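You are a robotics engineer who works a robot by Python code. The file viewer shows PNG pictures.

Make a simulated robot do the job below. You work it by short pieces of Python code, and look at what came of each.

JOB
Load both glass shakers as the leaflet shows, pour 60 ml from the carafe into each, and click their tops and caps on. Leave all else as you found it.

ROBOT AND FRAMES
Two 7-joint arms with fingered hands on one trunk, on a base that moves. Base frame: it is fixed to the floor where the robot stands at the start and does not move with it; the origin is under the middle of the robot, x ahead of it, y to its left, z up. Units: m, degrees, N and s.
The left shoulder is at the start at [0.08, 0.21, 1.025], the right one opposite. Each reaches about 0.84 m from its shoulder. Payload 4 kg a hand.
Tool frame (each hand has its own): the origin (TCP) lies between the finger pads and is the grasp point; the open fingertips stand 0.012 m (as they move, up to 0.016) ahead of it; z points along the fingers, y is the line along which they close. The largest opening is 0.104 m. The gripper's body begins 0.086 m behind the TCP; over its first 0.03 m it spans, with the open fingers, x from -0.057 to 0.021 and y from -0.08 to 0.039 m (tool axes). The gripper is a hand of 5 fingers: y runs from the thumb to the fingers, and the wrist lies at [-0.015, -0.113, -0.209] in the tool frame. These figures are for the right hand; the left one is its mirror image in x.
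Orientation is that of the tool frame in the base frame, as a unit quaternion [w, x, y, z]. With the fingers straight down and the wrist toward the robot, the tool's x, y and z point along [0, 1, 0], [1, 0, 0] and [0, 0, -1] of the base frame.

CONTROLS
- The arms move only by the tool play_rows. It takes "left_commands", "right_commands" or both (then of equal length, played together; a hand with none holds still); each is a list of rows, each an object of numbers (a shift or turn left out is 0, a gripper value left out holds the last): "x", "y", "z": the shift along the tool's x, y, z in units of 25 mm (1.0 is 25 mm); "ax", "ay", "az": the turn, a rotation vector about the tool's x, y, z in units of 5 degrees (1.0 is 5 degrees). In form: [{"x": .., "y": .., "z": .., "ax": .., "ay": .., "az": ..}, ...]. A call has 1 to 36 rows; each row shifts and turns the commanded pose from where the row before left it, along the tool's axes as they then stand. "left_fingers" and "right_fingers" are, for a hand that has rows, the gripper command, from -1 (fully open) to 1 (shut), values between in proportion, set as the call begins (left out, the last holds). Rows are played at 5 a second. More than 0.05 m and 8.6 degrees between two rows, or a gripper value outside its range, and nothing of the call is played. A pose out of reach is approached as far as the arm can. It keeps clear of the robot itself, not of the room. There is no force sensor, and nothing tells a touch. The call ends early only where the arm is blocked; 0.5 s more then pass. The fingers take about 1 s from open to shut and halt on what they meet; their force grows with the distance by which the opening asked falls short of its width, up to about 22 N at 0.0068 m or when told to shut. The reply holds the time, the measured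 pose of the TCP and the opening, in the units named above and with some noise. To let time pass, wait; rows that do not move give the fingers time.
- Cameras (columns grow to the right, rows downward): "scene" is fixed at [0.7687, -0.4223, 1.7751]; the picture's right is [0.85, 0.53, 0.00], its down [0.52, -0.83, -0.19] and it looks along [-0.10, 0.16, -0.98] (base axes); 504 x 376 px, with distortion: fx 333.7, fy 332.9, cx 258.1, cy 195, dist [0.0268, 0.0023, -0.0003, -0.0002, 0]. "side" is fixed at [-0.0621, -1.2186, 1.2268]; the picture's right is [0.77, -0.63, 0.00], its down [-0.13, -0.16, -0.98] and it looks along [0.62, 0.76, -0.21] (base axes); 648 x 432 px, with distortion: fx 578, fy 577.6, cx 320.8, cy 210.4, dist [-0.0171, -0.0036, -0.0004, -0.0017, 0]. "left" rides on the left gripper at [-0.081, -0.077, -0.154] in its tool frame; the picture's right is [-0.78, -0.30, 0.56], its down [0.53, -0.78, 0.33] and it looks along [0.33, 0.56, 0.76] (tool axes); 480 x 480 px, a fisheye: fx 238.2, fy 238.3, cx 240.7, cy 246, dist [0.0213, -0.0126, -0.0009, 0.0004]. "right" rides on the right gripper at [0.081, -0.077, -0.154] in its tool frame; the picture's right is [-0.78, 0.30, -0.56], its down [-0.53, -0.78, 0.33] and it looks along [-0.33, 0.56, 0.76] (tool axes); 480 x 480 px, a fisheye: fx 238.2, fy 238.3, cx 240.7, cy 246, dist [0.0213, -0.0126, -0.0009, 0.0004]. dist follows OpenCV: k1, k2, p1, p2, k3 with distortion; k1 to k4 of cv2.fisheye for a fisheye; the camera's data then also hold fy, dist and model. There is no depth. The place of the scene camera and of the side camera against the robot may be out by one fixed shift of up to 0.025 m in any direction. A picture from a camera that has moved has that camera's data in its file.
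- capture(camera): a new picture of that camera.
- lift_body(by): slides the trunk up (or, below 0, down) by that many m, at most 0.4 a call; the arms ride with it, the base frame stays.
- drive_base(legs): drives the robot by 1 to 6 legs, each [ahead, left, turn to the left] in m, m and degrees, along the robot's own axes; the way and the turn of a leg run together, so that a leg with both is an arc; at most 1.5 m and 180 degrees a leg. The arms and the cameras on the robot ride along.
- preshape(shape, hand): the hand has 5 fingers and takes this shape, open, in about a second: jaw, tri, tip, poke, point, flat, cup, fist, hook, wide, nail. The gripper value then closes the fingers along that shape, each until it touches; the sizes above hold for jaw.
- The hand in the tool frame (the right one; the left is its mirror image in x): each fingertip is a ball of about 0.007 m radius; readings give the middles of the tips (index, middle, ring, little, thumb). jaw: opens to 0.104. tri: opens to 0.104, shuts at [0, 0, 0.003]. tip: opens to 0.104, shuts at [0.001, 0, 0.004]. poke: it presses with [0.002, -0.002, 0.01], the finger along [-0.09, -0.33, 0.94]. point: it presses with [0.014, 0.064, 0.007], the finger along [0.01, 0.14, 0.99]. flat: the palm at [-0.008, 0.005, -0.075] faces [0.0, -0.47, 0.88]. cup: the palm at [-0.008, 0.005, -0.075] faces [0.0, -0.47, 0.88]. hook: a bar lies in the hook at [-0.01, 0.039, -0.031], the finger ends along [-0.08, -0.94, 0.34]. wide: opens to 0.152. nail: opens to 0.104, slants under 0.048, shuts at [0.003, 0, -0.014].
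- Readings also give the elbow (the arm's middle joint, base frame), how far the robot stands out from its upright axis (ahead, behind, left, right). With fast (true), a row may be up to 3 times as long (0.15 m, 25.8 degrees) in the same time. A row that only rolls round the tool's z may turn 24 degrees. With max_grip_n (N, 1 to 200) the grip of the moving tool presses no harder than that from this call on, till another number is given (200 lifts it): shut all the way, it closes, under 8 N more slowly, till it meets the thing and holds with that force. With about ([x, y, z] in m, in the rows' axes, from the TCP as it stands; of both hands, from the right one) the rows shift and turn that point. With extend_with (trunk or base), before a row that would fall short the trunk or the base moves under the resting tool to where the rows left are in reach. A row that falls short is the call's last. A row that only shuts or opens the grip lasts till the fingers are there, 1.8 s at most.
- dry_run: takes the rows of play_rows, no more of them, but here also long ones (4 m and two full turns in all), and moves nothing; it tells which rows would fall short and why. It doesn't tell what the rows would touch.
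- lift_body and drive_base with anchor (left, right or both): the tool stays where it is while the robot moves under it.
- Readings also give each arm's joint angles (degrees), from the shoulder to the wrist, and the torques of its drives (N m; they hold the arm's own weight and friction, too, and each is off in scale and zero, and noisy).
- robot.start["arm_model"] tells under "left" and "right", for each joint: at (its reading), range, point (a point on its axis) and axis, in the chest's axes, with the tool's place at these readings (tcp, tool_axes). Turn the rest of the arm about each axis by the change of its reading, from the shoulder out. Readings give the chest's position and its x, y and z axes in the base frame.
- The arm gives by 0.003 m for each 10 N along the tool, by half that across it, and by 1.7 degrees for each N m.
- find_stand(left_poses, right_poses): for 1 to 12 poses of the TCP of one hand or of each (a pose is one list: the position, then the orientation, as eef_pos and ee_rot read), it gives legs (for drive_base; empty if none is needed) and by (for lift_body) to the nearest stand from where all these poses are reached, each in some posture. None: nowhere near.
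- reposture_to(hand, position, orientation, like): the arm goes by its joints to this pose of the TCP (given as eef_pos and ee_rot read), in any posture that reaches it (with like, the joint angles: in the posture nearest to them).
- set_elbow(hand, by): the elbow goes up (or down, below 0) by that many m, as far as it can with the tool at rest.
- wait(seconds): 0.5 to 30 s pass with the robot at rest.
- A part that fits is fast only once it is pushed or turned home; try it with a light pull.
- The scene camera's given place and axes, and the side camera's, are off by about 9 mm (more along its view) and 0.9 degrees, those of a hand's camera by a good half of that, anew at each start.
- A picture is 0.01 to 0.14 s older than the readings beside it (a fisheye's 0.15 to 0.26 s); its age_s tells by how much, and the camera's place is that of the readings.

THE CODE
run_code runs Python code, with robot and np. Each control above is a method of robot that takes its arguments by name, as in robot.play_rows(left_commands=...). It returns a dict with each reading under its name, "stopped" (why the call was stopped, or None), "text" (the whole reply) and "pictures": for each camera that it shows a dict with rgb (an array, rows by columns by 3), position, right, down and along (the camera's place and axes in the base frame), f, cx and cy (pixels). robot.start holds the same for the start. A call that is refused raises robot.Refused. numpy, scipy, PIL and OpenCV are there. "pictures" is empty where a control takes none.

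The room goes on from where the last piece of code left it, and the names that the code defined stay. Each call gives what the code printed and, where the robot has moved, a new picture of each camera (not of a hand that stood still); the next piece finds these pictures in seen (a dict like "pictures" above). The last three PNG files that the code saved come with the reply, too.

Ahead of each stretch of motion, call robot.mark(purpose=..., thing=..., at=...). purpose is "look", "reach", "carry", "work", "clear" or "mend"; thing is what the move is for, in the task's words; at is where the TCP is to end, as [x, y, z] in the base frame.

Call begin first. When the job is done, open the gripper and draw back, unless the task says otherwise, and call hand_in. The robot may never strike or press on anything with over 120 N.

Request:
begin()

```text
The code runs in /workdir/runs/start0.
clock: 0.0
left_eef_pos: [0.425, -0.0571, 1.0737]
left_ee_rot: [-0.001, 0.707, 0.707, 0.0]
left_grip_width: 0.1036
left_shape: jaw
left_fingertips: [[-0.006, 0.0577, 0.0031], [0.0115, 0.0591, 0.0039], [0.0277, 0.0602, -0.0003], [0.0432, 0.057, -0.0201], [0.0002, -0.0595, 0.002]]
left_joint angles: [-69.7, 91.8, 27.2, 82.1, -74.2, -115.3, -3.3]
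left_joint torques: [-0.63, 12.99, -3.2, 0.56, -0.01, 0.92, -0.03]
left_elbow: [0.1754, -0.0742, 1.0172]
right_eef_pos: [0.3417, -0.3776, 1.0314]
right_ee_rot: [0.0, 0.707, 0.707, -0.002]
right_grip_width: 0.1038
right_shape: jaw
right_fingertips: [[0.006, 0.0581, 0.003], [-0.0107, 0.0596, 0.0033], [-0.0279, 0.0592, 0.0001], [-0.0426, 0.0561, -0.0193], [0.0003, -0.0589, 0.0024]]
right_joint angles: [83.0, 87.1, -28.5, 108.6, 91.5, -115.2, 21.3]
right_joint torques: [0.32, 9.71, 2.37, -1.47, -0.17, 1.2, 0.11]
right_elbow: [0.1084, -0.5084, 0.9961]
trunk travel left (down, up): [-0.4, 0.44]
robot x, y, heading: [-0.0003, 0.0025, -0.1]
stands out: [0.5, 0.27, 0.291, 0.573]
chest position: [0.0024, -0.0023, 1.0247]
chest axes: [[1.0, 0.0, -0.0017], [0.0, 1.0, 0.0021], [0.0017, -0.0021, 1.0]]
at 0 s; pictures: scene, right, left, side
```

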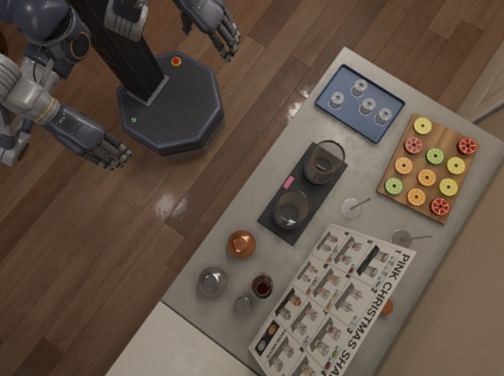

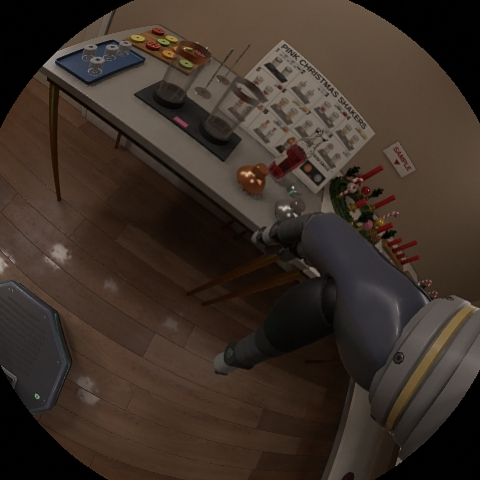

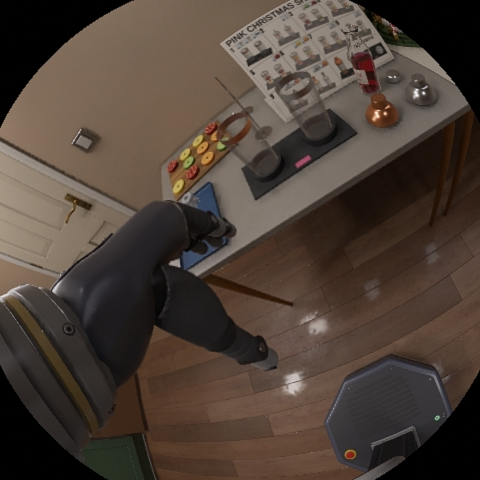

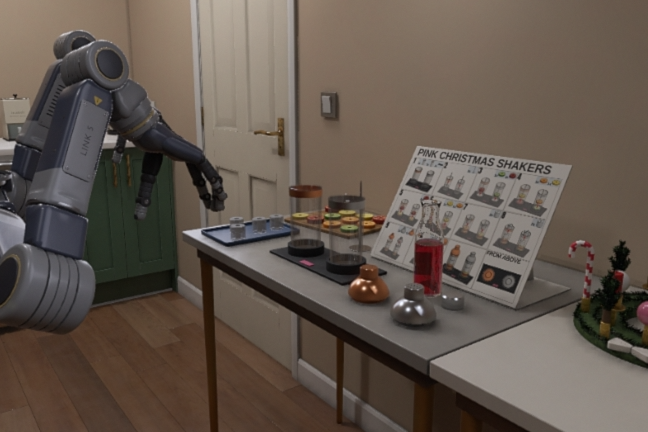

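```python
import cv2, json
from PIL import Image
print(robot.start.keys())
P=robot.start['pictures']
for k,v in P.items():
    print(k,{a:(b if a!='rgb' else b.shape) for a,b in v.items()})
def crop(pic,x0,y0,x1,y1,s,name,rot=0):
    im=pic['rgb'] if isinstance(pic,dict) else pic
    c=Image.fromarray(im[y0:y1,x0:x1]).resize((int((x1-x0)*s),int((y1-y0)*s)),Image.BICUBIC)
    if rot: c=c.rotate(rot,expand=True,resample=Image.BICUBIC)
    c.save(name)
crop(P['side'],370,135,590,320,5,'a.png')
crop(P['scene'],230,200,450,376,5,'b.png',rot=120)
crop(P['side'],180,160,480,340,4,'c.png')
print(robot.start['arm_model'])
print([m for m in dir(robot) if not m.startswith('_')])
```

```text
dict_keys(['stopped', 'text', 'clock', 'left_eef_pos', 'left_ee_rot', 'left_grip_width', 'left_shape', 'left_fingertips', 'left_joint angles', 'left_joint torques', 'left_elbow', 'right_eef_pos', 'right_ee_rot', 'right_grip_width', 'right_shape', 'right_fingertips', 'right_joint angles', 'right_joint torques', 'right_elbow', 'trunk travel left (down, up)', 'robot x, y, heading', 'stands out', 'chest position', 'chest axes', 'pictures', 'arm_model'])
scene {'position': array([ 0.7687, -0.4223,  1.7751]), 'right': array([0.846 , 0.5331, 0.    ]), 'down': array([ 0.5238, -0.8312, -0.1866]), 'along': array([-0.0995,  0.1578, -0.9824]), 'f': 333.7, 'cx': 258.1, 'cy': 195.0, 'fy': 332.9, 'dist': array([ 0.0268,  0.0023, -0.0003, -0.0002,  0.    ]), 'model': 'radial', 'age_s': 0.079, 'rgb': (376, 504, 3)}
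right {'position': array([ 0.2653, -0.296 ,  1.1848]), 'right': array([ 0.2974, -0.7766,  0.5554]), 'down': array([-0.7766, -0.5351, -0.3323]), 'along': array([ 0.5553, -0.3326, -0.7623]), 'f': 238.2, 'cx': 240.7, 'cy': 246.0, 'fy': 238.3, 'dist': array([ 0.0213, -0.0126, -0.0009,  0.0004]), 'model': 'fisheye', 'age_s': 0.216, 'rgb': (480, 480, 3)}
left {'position': array([ 0.3476, -0.1392,  1.2277]), 'right': array([-0.2973, -0.7744, -0.5585]), 'down': array([-0.7769,  0.5362, -0.3301]), 'along': array([ 0.5551,  0.3358, -0.761 ]), 'f': 238.2, 'cx': 240.7, 'cy': 246.0, 'fy': 238.3, 'dist': array([ 0.0213, -0.0126, -0.0009,  0.0004]), 'model': 'fisheye', 'age_s': 0.189, 'rgb': (480, 480, 3)}
side {'position': array([-0.0621, -1.2186,  1.2268]), 'right': array([ 0.7749, -0.6321,  0.    ]), 'down': array([-0.133 , -0.1631, -0.9776]), 'along': array([ 0.6179,  0.7575, -0.2104]), 'f': 578.0, 'cx': 320.8, 'cy': 210.4, 'fy': 577.6, 'dist': array([-0.0171, -0.0036, -0.0004, -0.0017,  0.    ]), 'model': 'radial', 'age_s': 0.058, 'rgb': (432, 648, 3)}
{'left': {'at': [-69.72, 91.76, 27.22, 82.05, -74.19, -115.28, -3.28], 'range': [[-107.0, 107.0], [-66.0, 124.0], [-147.0, 147.0], [2.0, 147.0], [-164.0, 164.0], [-115.0, 115.0], [-172.0, 172.0]], 'point': [[0.0781, 0.2123, 0.0698], [0.0782, 0.2121, -0.0002], [0.1094, 0.1277, 0.0028], [0.1738, -0.0728, -0.008], [0.2124, -0.0485, 0.0788], [0.3067, -0.0374, 0.2594], [0.3489, -0.0375, 0.2036]], 'axis': [[-0.0017, 0.0021, 1.0], [-0.938, -0.3467, -0.0009], [-0.3464, 0.9375, -0.0333], [-0.8398, -0.2941, 0.4563], [-0.4619, -0.0546, -0.8853], [0.0457, -0.9982, 0.0378], [-0.6037, 0.0025, 0.7972]], 'slides': [False, False, False, False, False, False, False], 'tcp': [0.4206, -0.053, 0.0505], 'tool_axes': [[-0.0001, 1.0, -0.0032], [1.0, 0.0001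, 0.0024], [0.0024, -0.0032, -1.0]]}, 'right': {'at': [83.05, 87.08, -28.54, 108.64, 91.46, -115.25, 21.31], 'range': [[-107.0, 107.0], [-66.0, 124.0], [-147.0, 147.0], [2.0, 147.0], [-164.0, 164.0], [-115.0, 115.0], [-172.0, 172.0]], 'point': [[0.0781, -0.2077, 0.0707], [0.0782, -0.2079, 0.0007], [0.0891, -0.2971, -0.0037], [0.105, -0.5056, -0.0315], [0.1394, -0.4551, 0.0452], [0.224, -0.3875, 0.2181], [0.2662, -0.3877, 0.1623]], 'axis': [[0.0017, -0.0021, -1.0], [-0.9926, -0.121, -0.0015], [0.121, -0.9915, -0.0488], [-0.8699, -0.1295, 0.476], [0.4145, 0.3313, 0.8476], [0.2895, -0.931, 0.2223], [0.6036, -0.0027, -0.7973]], 'slides': [False, False, False, False, False, False, False], 'tcp': [0.3379, -0.3732, 0.009], 'tool_axes': [[0.0002, 1.0, -0.0033], [1.0, -0.0002, 0.0022], [0.0022, -0.0033, -1.0]]}}
['Refused', 'start']
at 0 s; pictures: a.png, b.png, c.png
```

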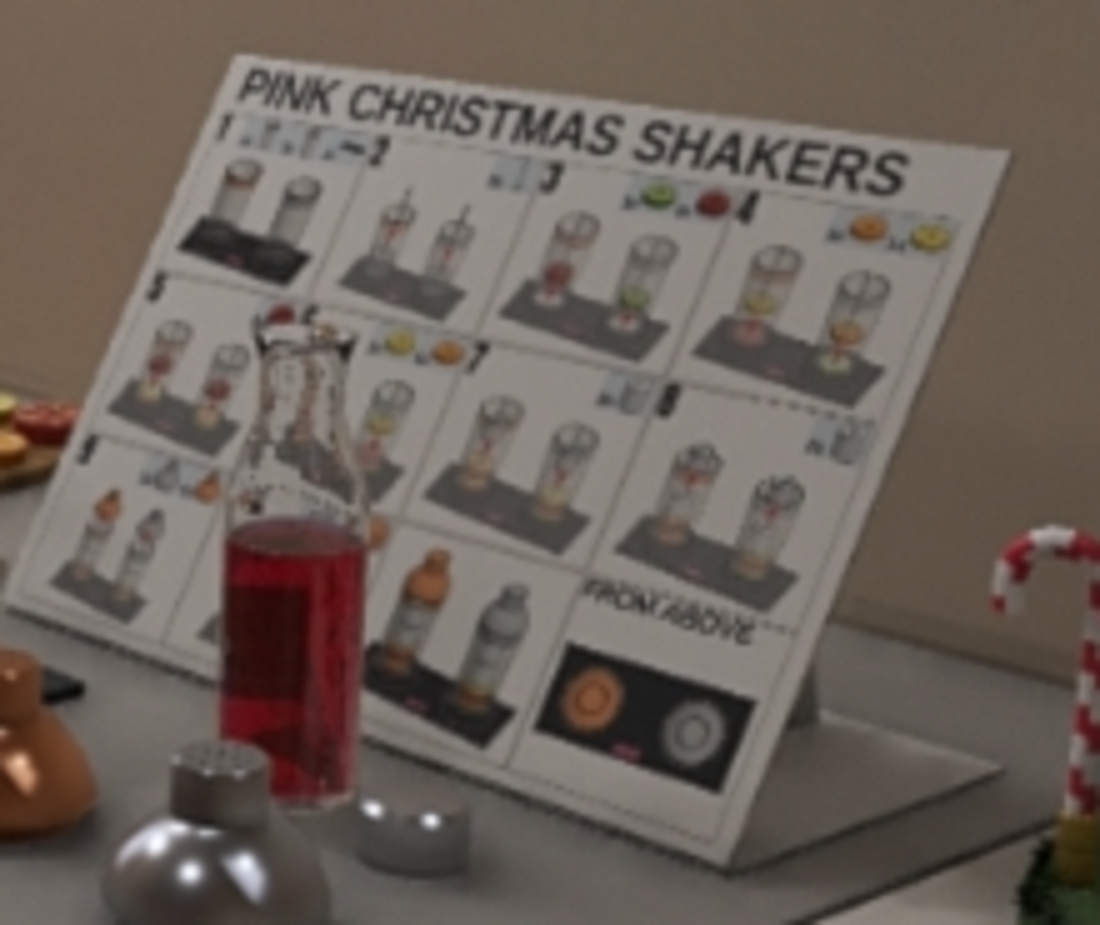

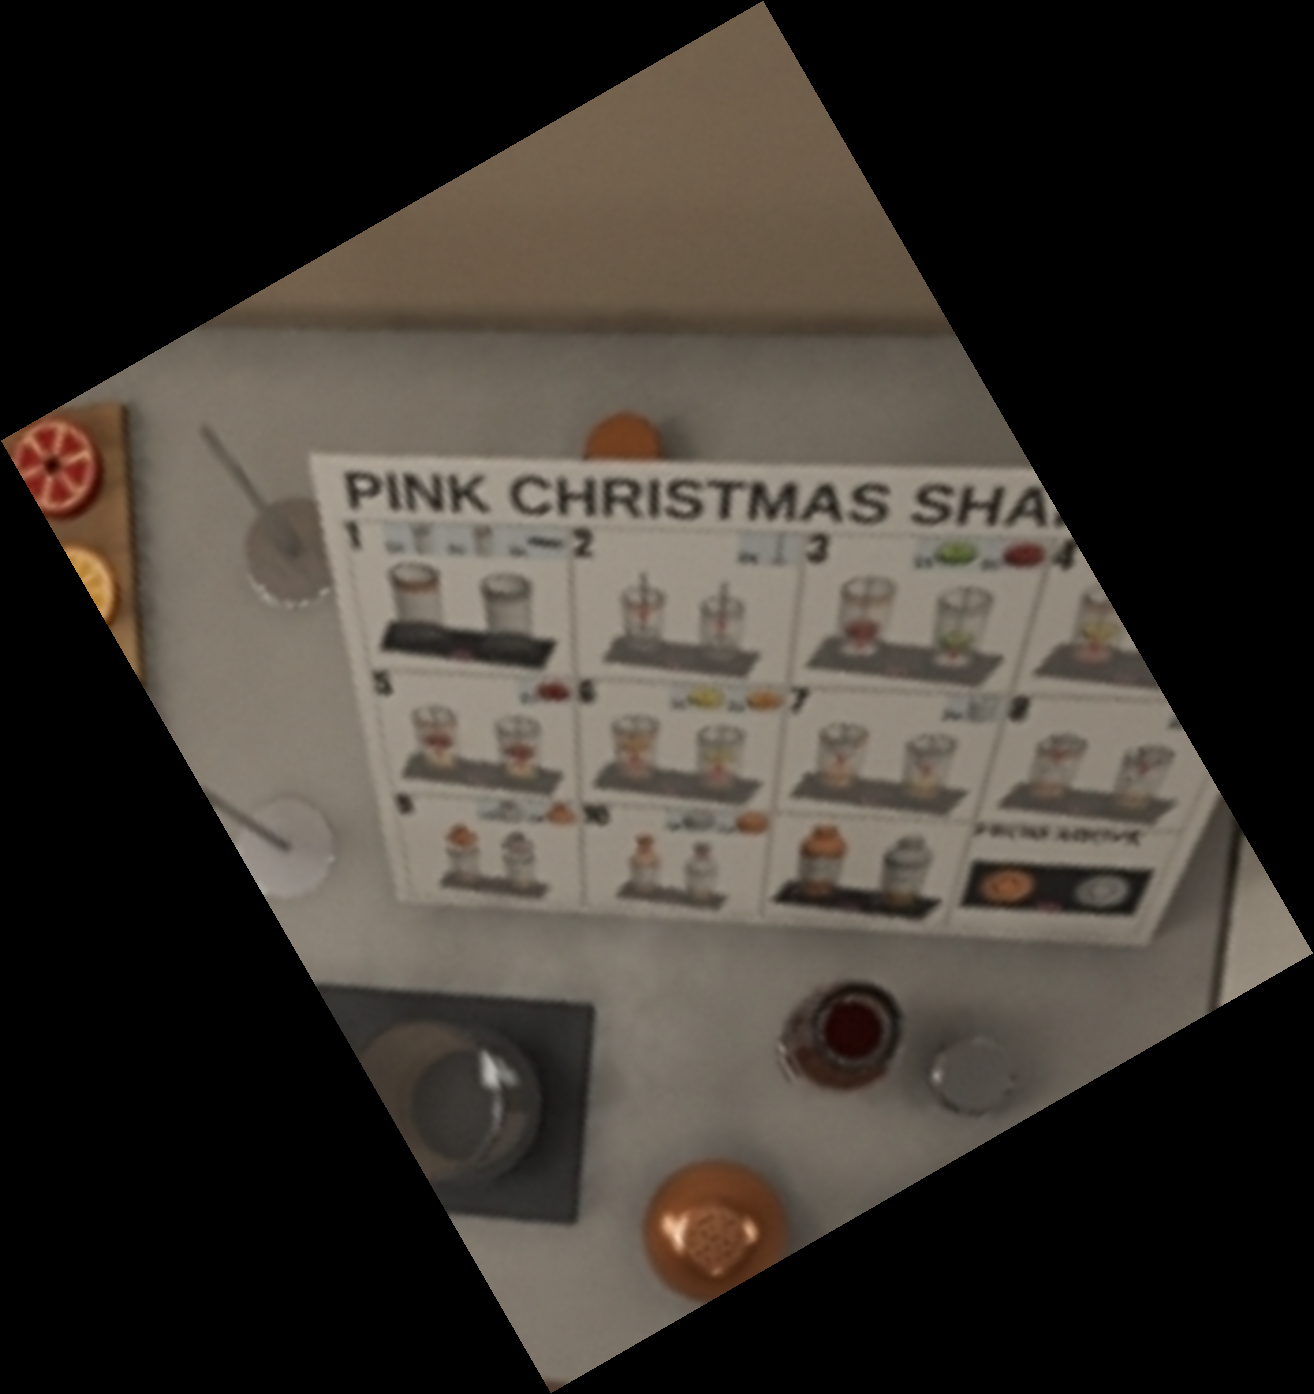

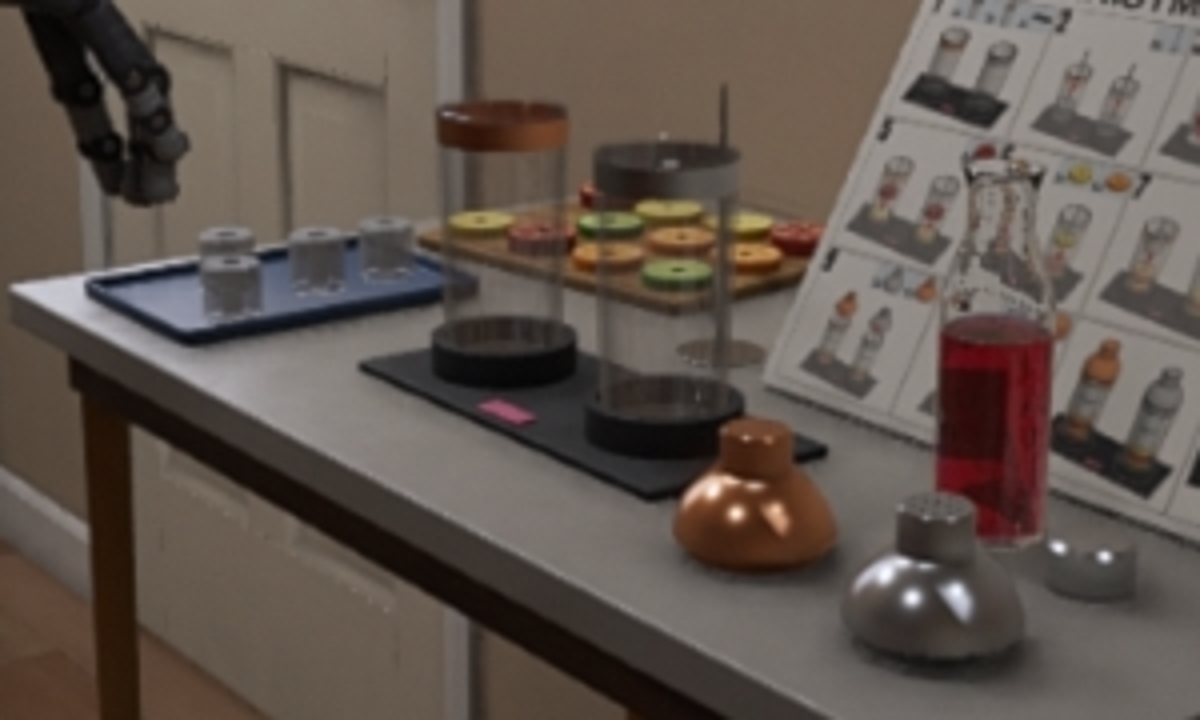

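```python
import time
def cap(cam,n=1):
    acc=None
    for i in range(n):
        r=robot.capture(camera=cam)
        p=r['pictures'][cam]
        acc=p['rgb'].astype(float) if acc is None else acc+p['rgb']
    p=dict(p); p['f32']=acc/n; p['rgb']=np.clip(acc/n+0.5,0,255).astype(np.uint8)
    return p
t=time.time()
S0={c:cap(c,8) for c in ['scene','side','left','right']}
print(time.time()-t)
def show(pic,x0,y0,x1,y1,s,name,gain=1.0,gamma=1.0,grid=0,rot=0,pts=None):
    im=pic['rgb'] if isinstance(pic,dict) else pic
    x0=max(int(x0),0);y0=max(int(y0),0);x1=min(int(x1),im.shape[1]);y1=min(int(y1),im.shape[0])
    c=im[y0:y1,x0:x1].astype(np.float32)
    c=cv2.resize(c,None,fx=s,fy=s,interpolation=cv2.INTER_LANCZOS4)
    c=np.clip(255*(np.clip(c*gain,0,255)/255)**gamma,0,255).astype(np.uint8).copy()
    if grid:
        for x in range((x0//grid+1)*grid,x1,grid):
            X=int((x-x0+0.5)*s); cv2.line(c,(X,0),(X,8),(0,255,0),1); cv2.putText(c,str(x),(X-12,20),0,0.4,(0,255,0),1)
        for y in range((y0//grid+1)*grid,y1,grid):
            Y=int((y-y0+0.5)*s); cv2.line(c,(0,Y),(8,Y),(0,255,0),1); cv2.putText(c,str(y),(10,Y+4),0,0.4,(0,255,0),1)
    if pts is not None:
        for (u,v) in pts:
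            if np.isfinite(u) and np.isfinite(v) and abs(u)<1e4 and abs(v)<1e4:
                cv2.circle(c,(int((u-x0+0.5)*s),int((v-y0+0.5)*s)),1,(0,255,255),-1)
    c=Image.fromarray(c)
    if rot: c=c.rotate(rot,expand=True,resample=Image.BICUBIC)
    if name: c.save(name)
    return c
show(S0['side'],370,135,590,320,6,'a.png',gain=1.5)
show(S0['left'],200,0,460,200,5,'b.png',gain=1.6)
show(S0['right'],130,20,420,230,5,'c.png',gain=1.6)
```

```text
20.30458927154541
at 0 s; pictures: a.png, b.png, c.png
```

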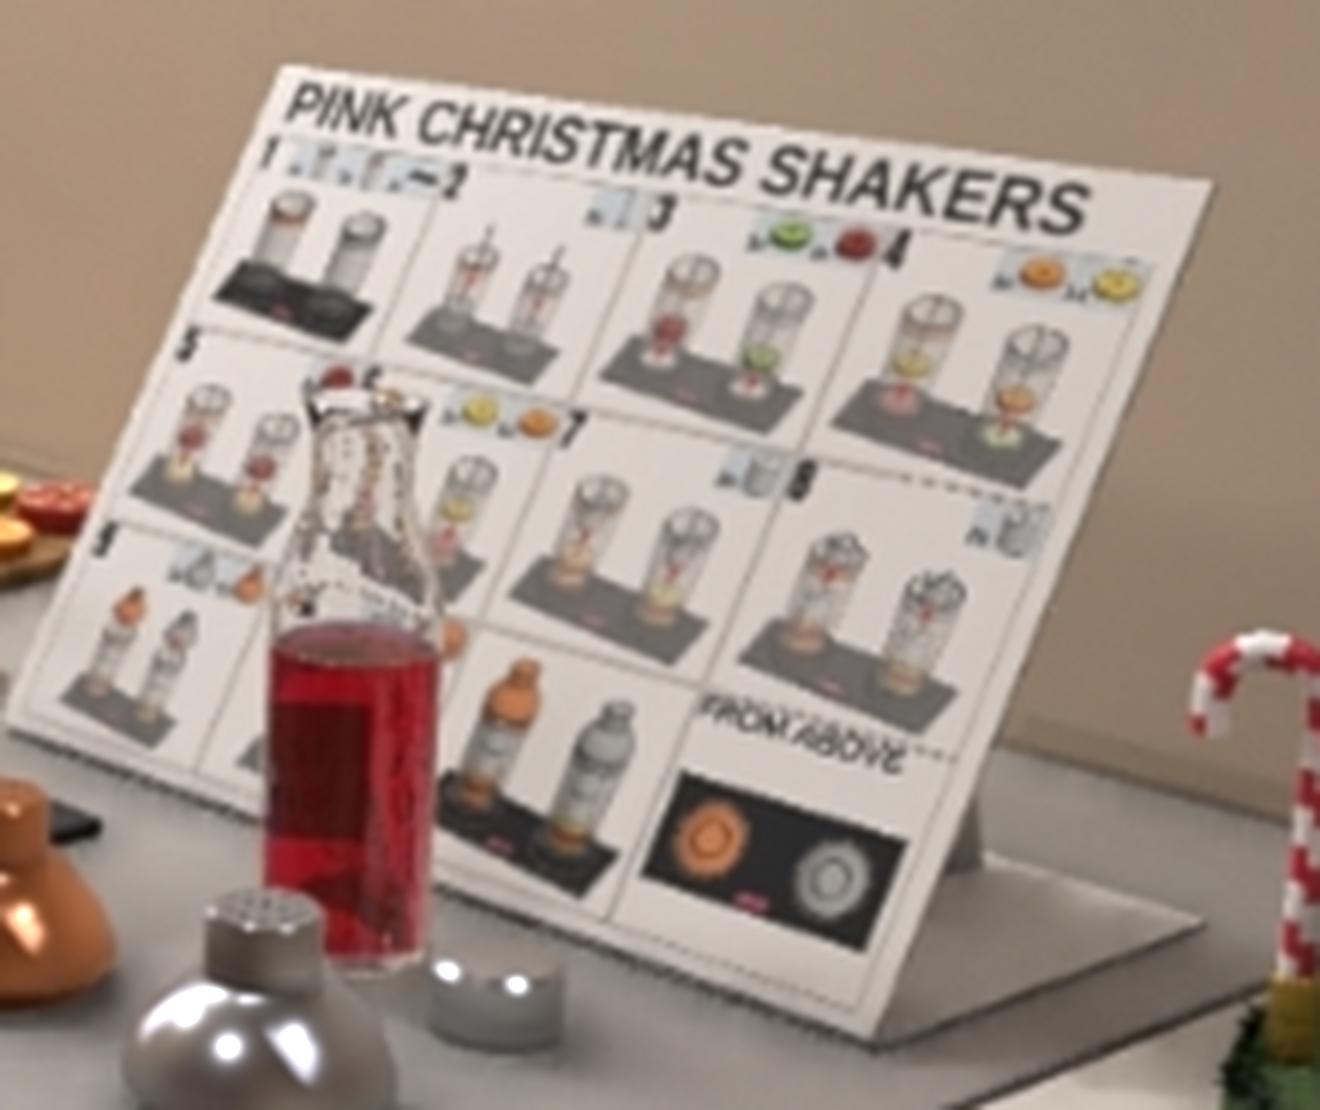

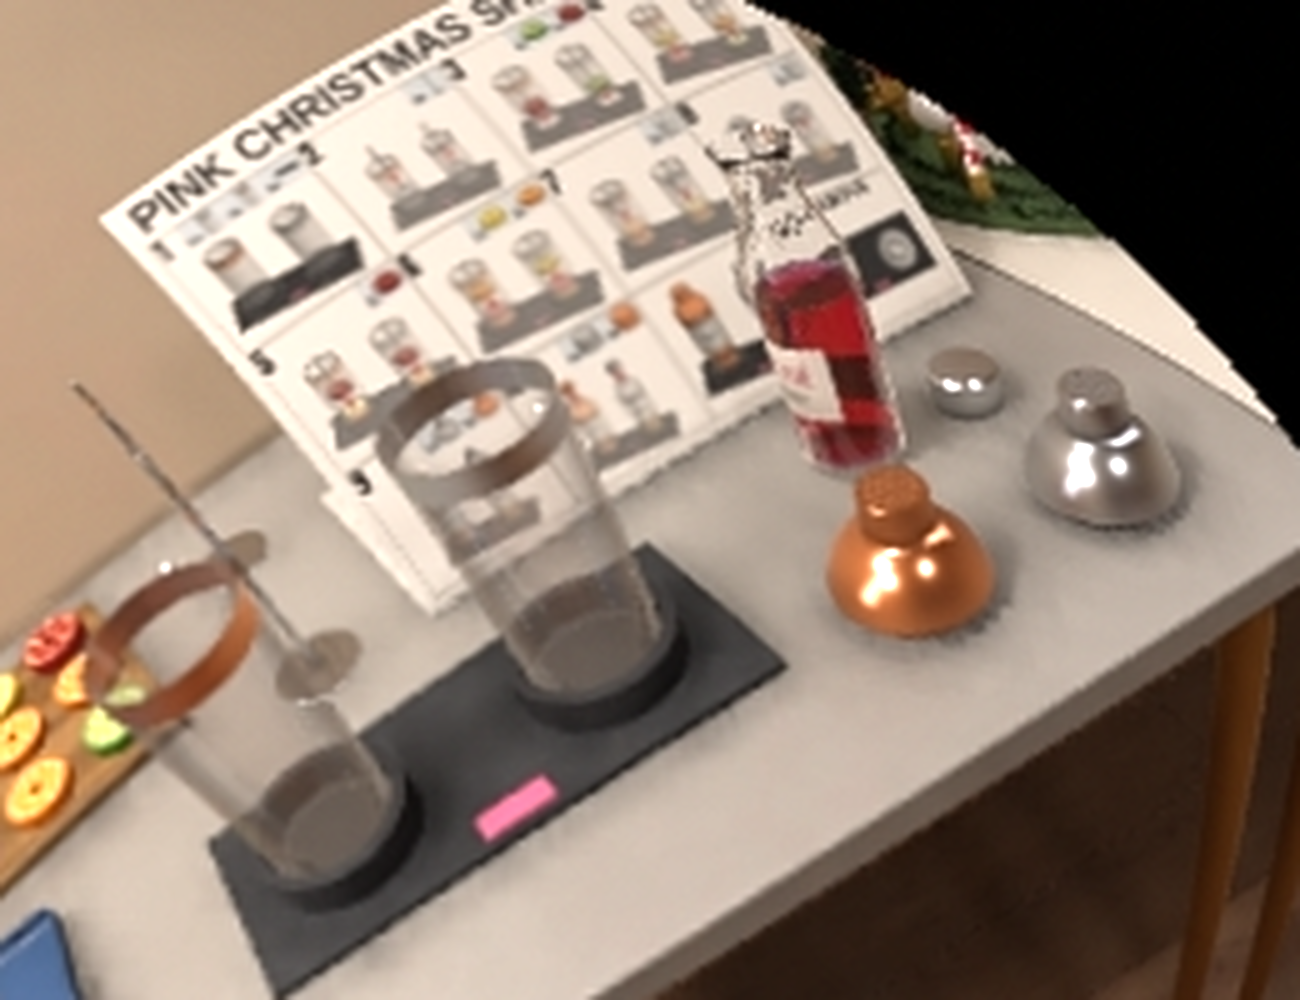

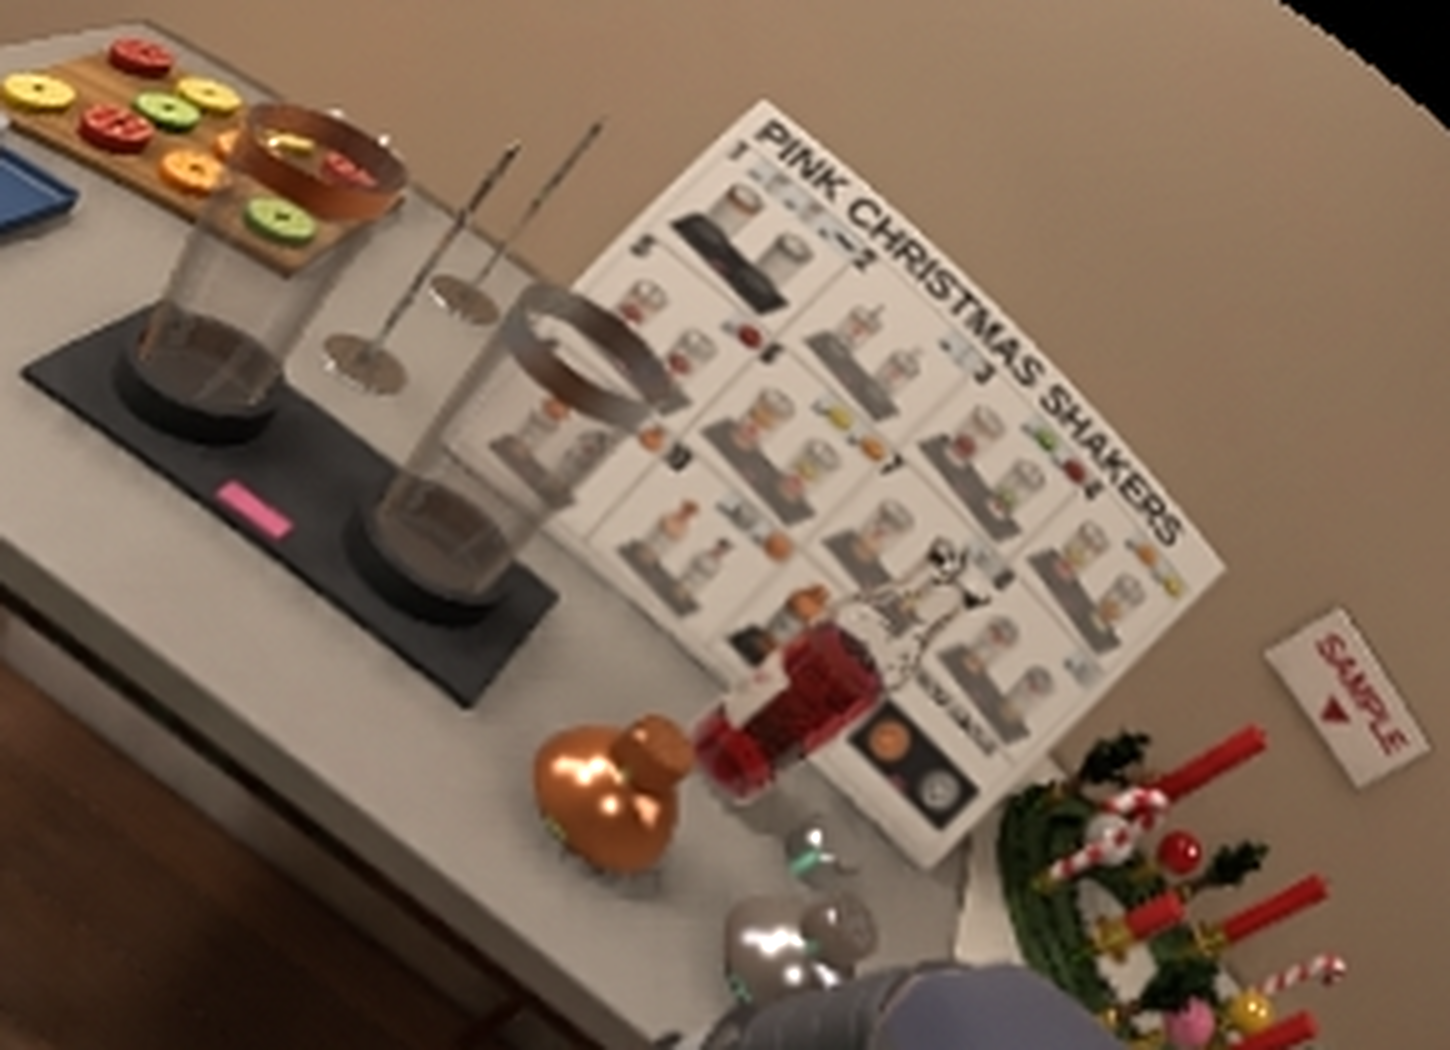

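```python
from scipy.spatial.transform import Rotation as Rot
from scipy.optimize import least_squares
def camR(p):
    R=np.array([p['right'],p['down'],p['along']],float).T
    u,s,vt=np.linalg.svd(R); return u@vt
def proj(p,X):
    X=np.atleast_2d(np.array(X,float)); c=(X-np.array(p['position']))@camR(p)
    d=p['dist']
    if p['model']=='fisheye':
        r=np.hypot(c[:,0],c[:,1])+1e-12; th=np.arctan2(r,c[:,2])
        td=th*(1+d[0]*th**2+d[1]*th**4+d[2]*th**6+d[3]*th**8)
        x=c[:,0]/r*td;y=c[:,1]/r*td
    else:
        a=c[:,0]/c[:,2];b=c[:,1]/c[:,2];r2=a*a+b*b;k=1+d[0]*r2+d[1]*r2**2+d[4]*r2**3
        x=a*k+2*d[2]*a*b+d[3]*(r2+2*a*a);y=b*k+d[2]*(r2+2*b*b)+2*d[3]*a*b
    return np.stack([p['f']*x+p['cx'],p['fy']*y+p['cy']],1)
def ray(p,uv):
    uv=np.atleast_2d(np.array(uv,float)); d=p['dist']
    x=(uv[:,0]-p['cx'])/p['f'];y=(uv[:,1]-p['cy'])/p['fy']
    if p['model']=='fisheye':
        td=np.hypot(x,y)+1e-12;th=td.copy()
        for i in range(20): th=td/(1+d[0]*th**2+d[1]*th**4+d[2]*th**6+d[3]*th**8)
        c=np.stack([np.sin(th)*x/td,np.sin(th)*y/td,np.cos(th)],1)
    else:
        a=x.copy();b=y.copy()
        for i in range(20):
            r2=a*a+b*b;k=1+d[0]*r2+d[1]*r2**2+d[4]*r2**3
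            a,b=(x-2*d[2]*a*b-d[3]*(r2+2*a*a))/k,(y-d[2]*(r2+2*b*b)-2*d[3]*a*b)/k
        c=np.stack([a,b,np.ones_like(a)],1);c/=np.linalg.norm(c,axis=1)[:,None]
    return c@camR(p).T
def onz(p,uv,z):
    r=ray(p,uv);o=np.array(p['position']);t=(z-o[2])/r[:,2];return (o+r*t[:,None]).squeeze()
def tri(obs):
    A=np.zeros((3,3));b=np.zeros(3)
    for p,uv in obs:
        r=ray(p,uv)[0];M=np.eye(3)-np.outer(r,r);A+=M;b+=M@np.array(p['position'])
    X=np.linalg.solve(A,b)
    return X,[np.round(proj(p,X)[0]-uv,1) for p,uv in obs]
np.set_printoptions(precision=4,suppress=True,linewidth=160)
show(S0['scene'],300,35,504,260,6,'a.png',gain=1.5,grid=10)
show(S0['scene'],150,130,370,376,6,'b.png',gain=1.5,grid=10)
show(S0['side'],175,170,395,300,7,'c.png',gain=1.5,grid=10)
```

```text
at 0 s; pictures: a.png, b.png, c.png
```

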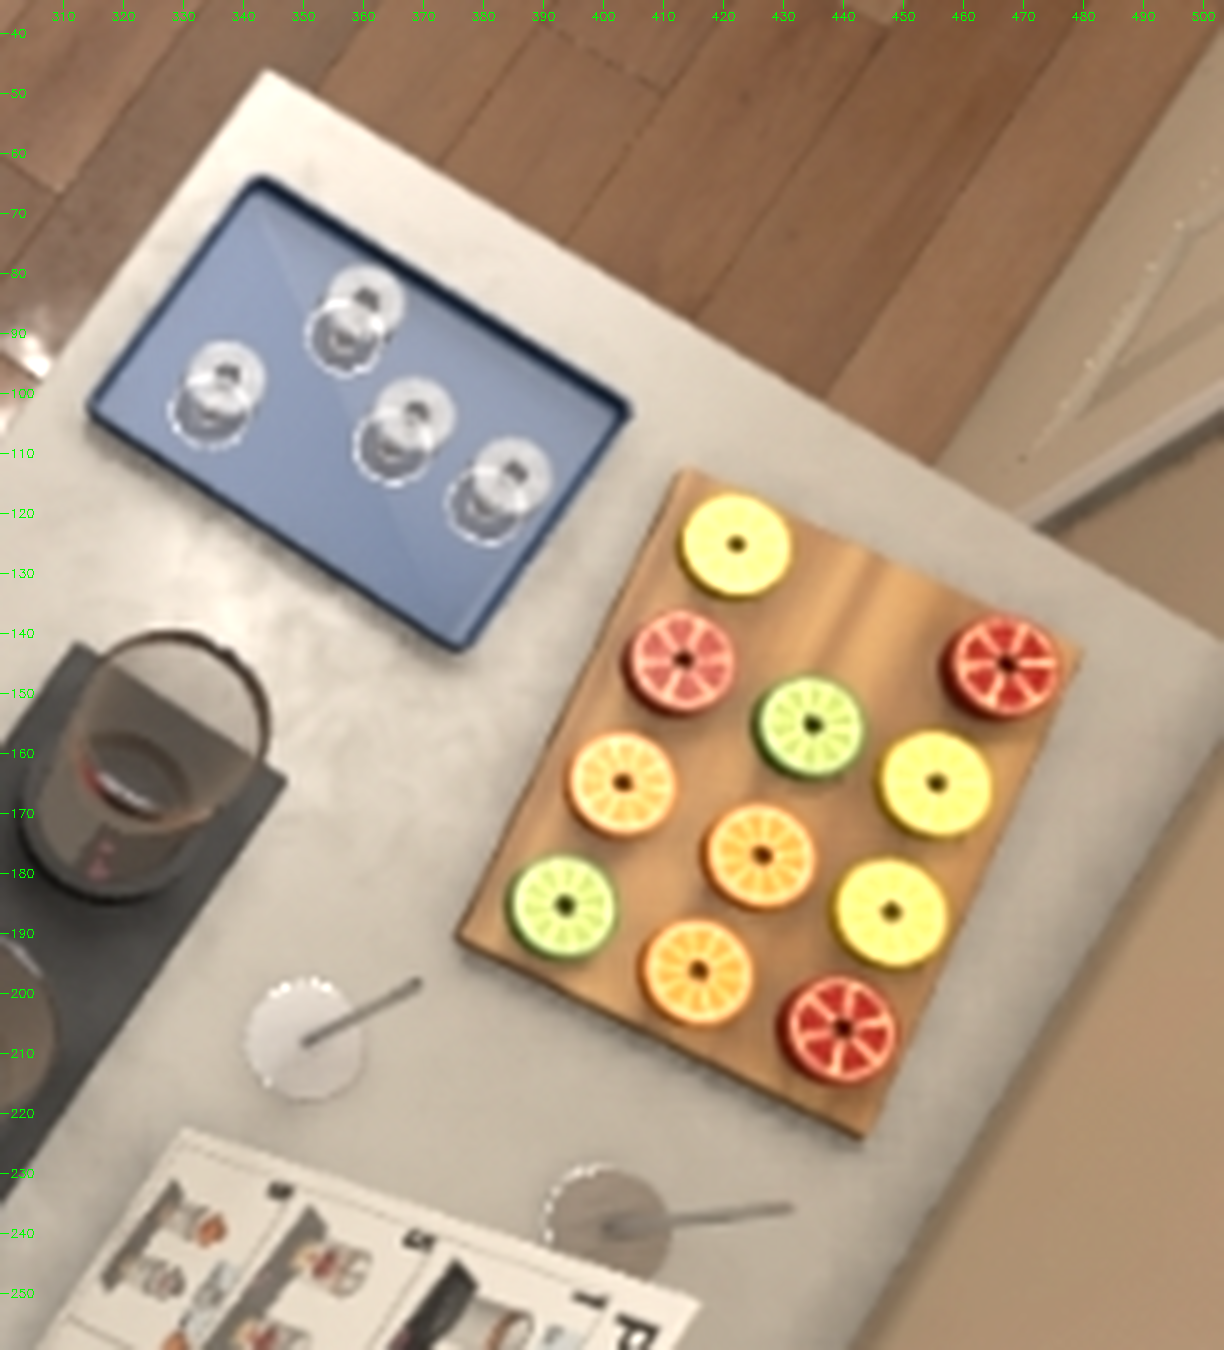

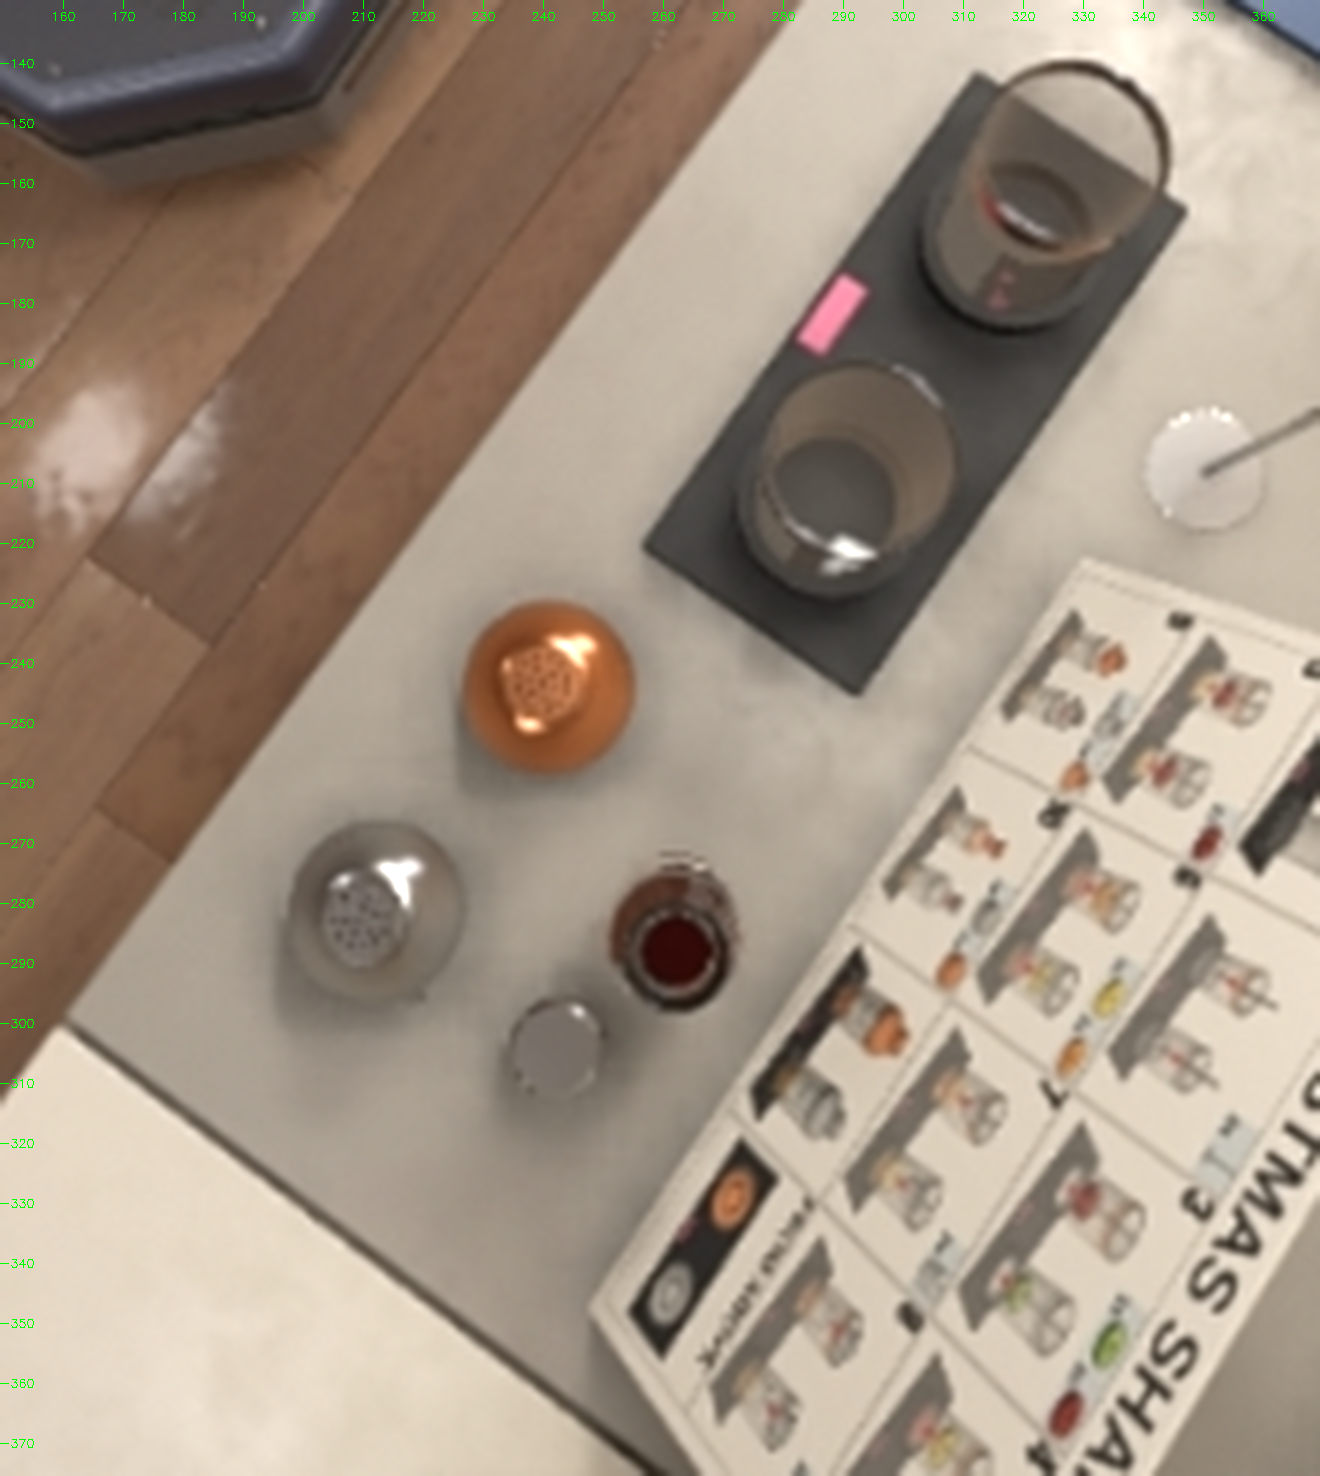

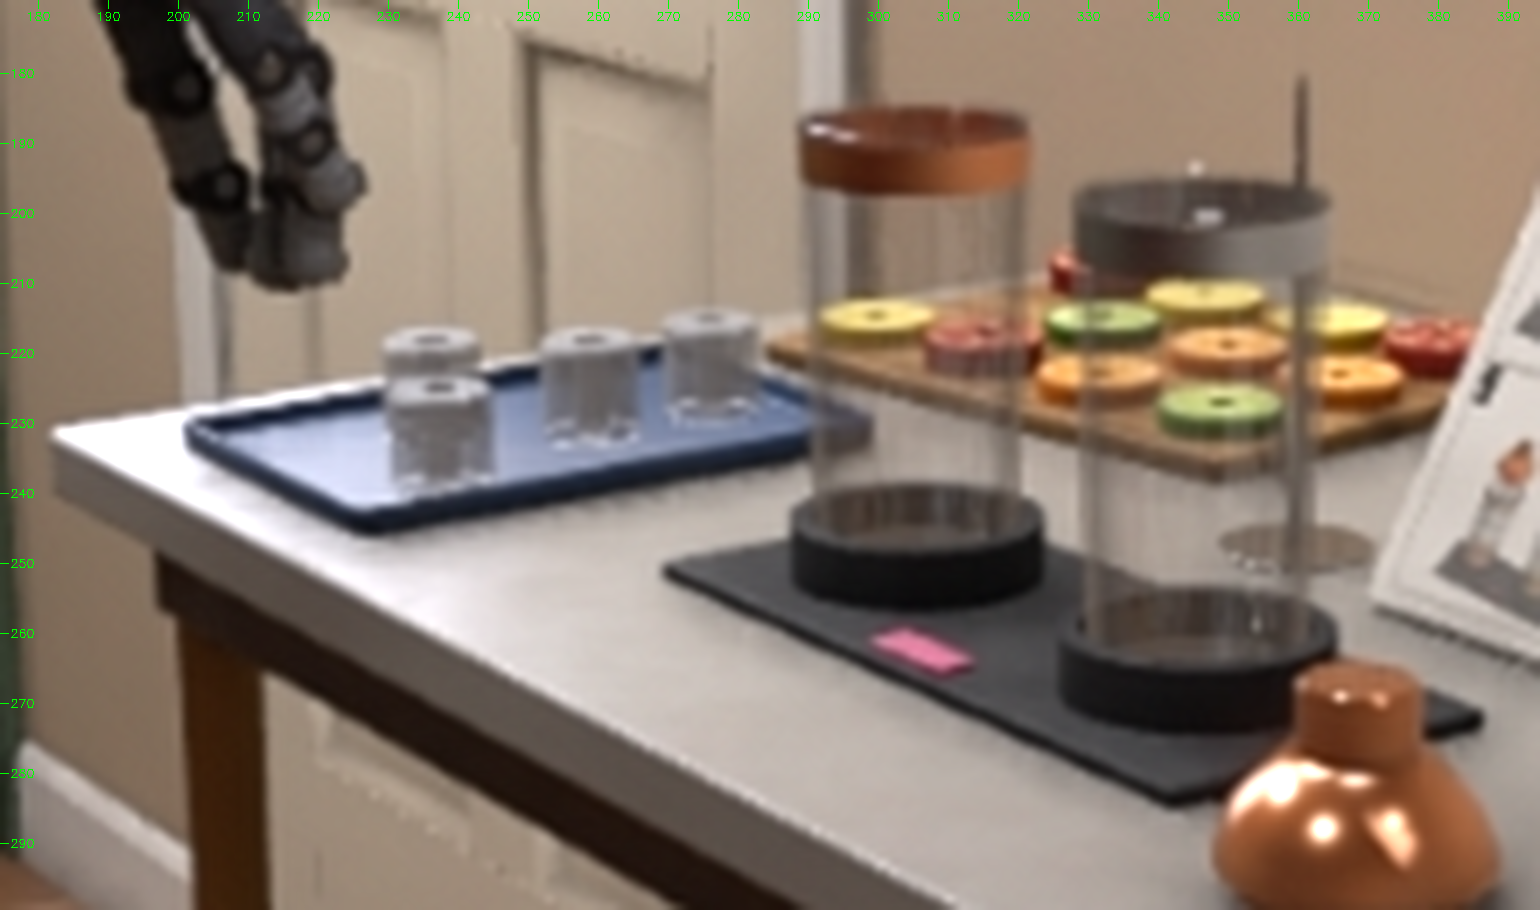

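```python
show(S0['left'],150,100,310,280,8,'a.png',gain=1.5,grid=10)
show(S0['left'],270,20,480,170,7,'b.png',gain=1.5,grid=10)
show(S0['right'],35,15,260,170,7,'c.png',gain=1.7,grid=10)
```

```text
at 0 s; pictures: a.png, b.png, c.png
```

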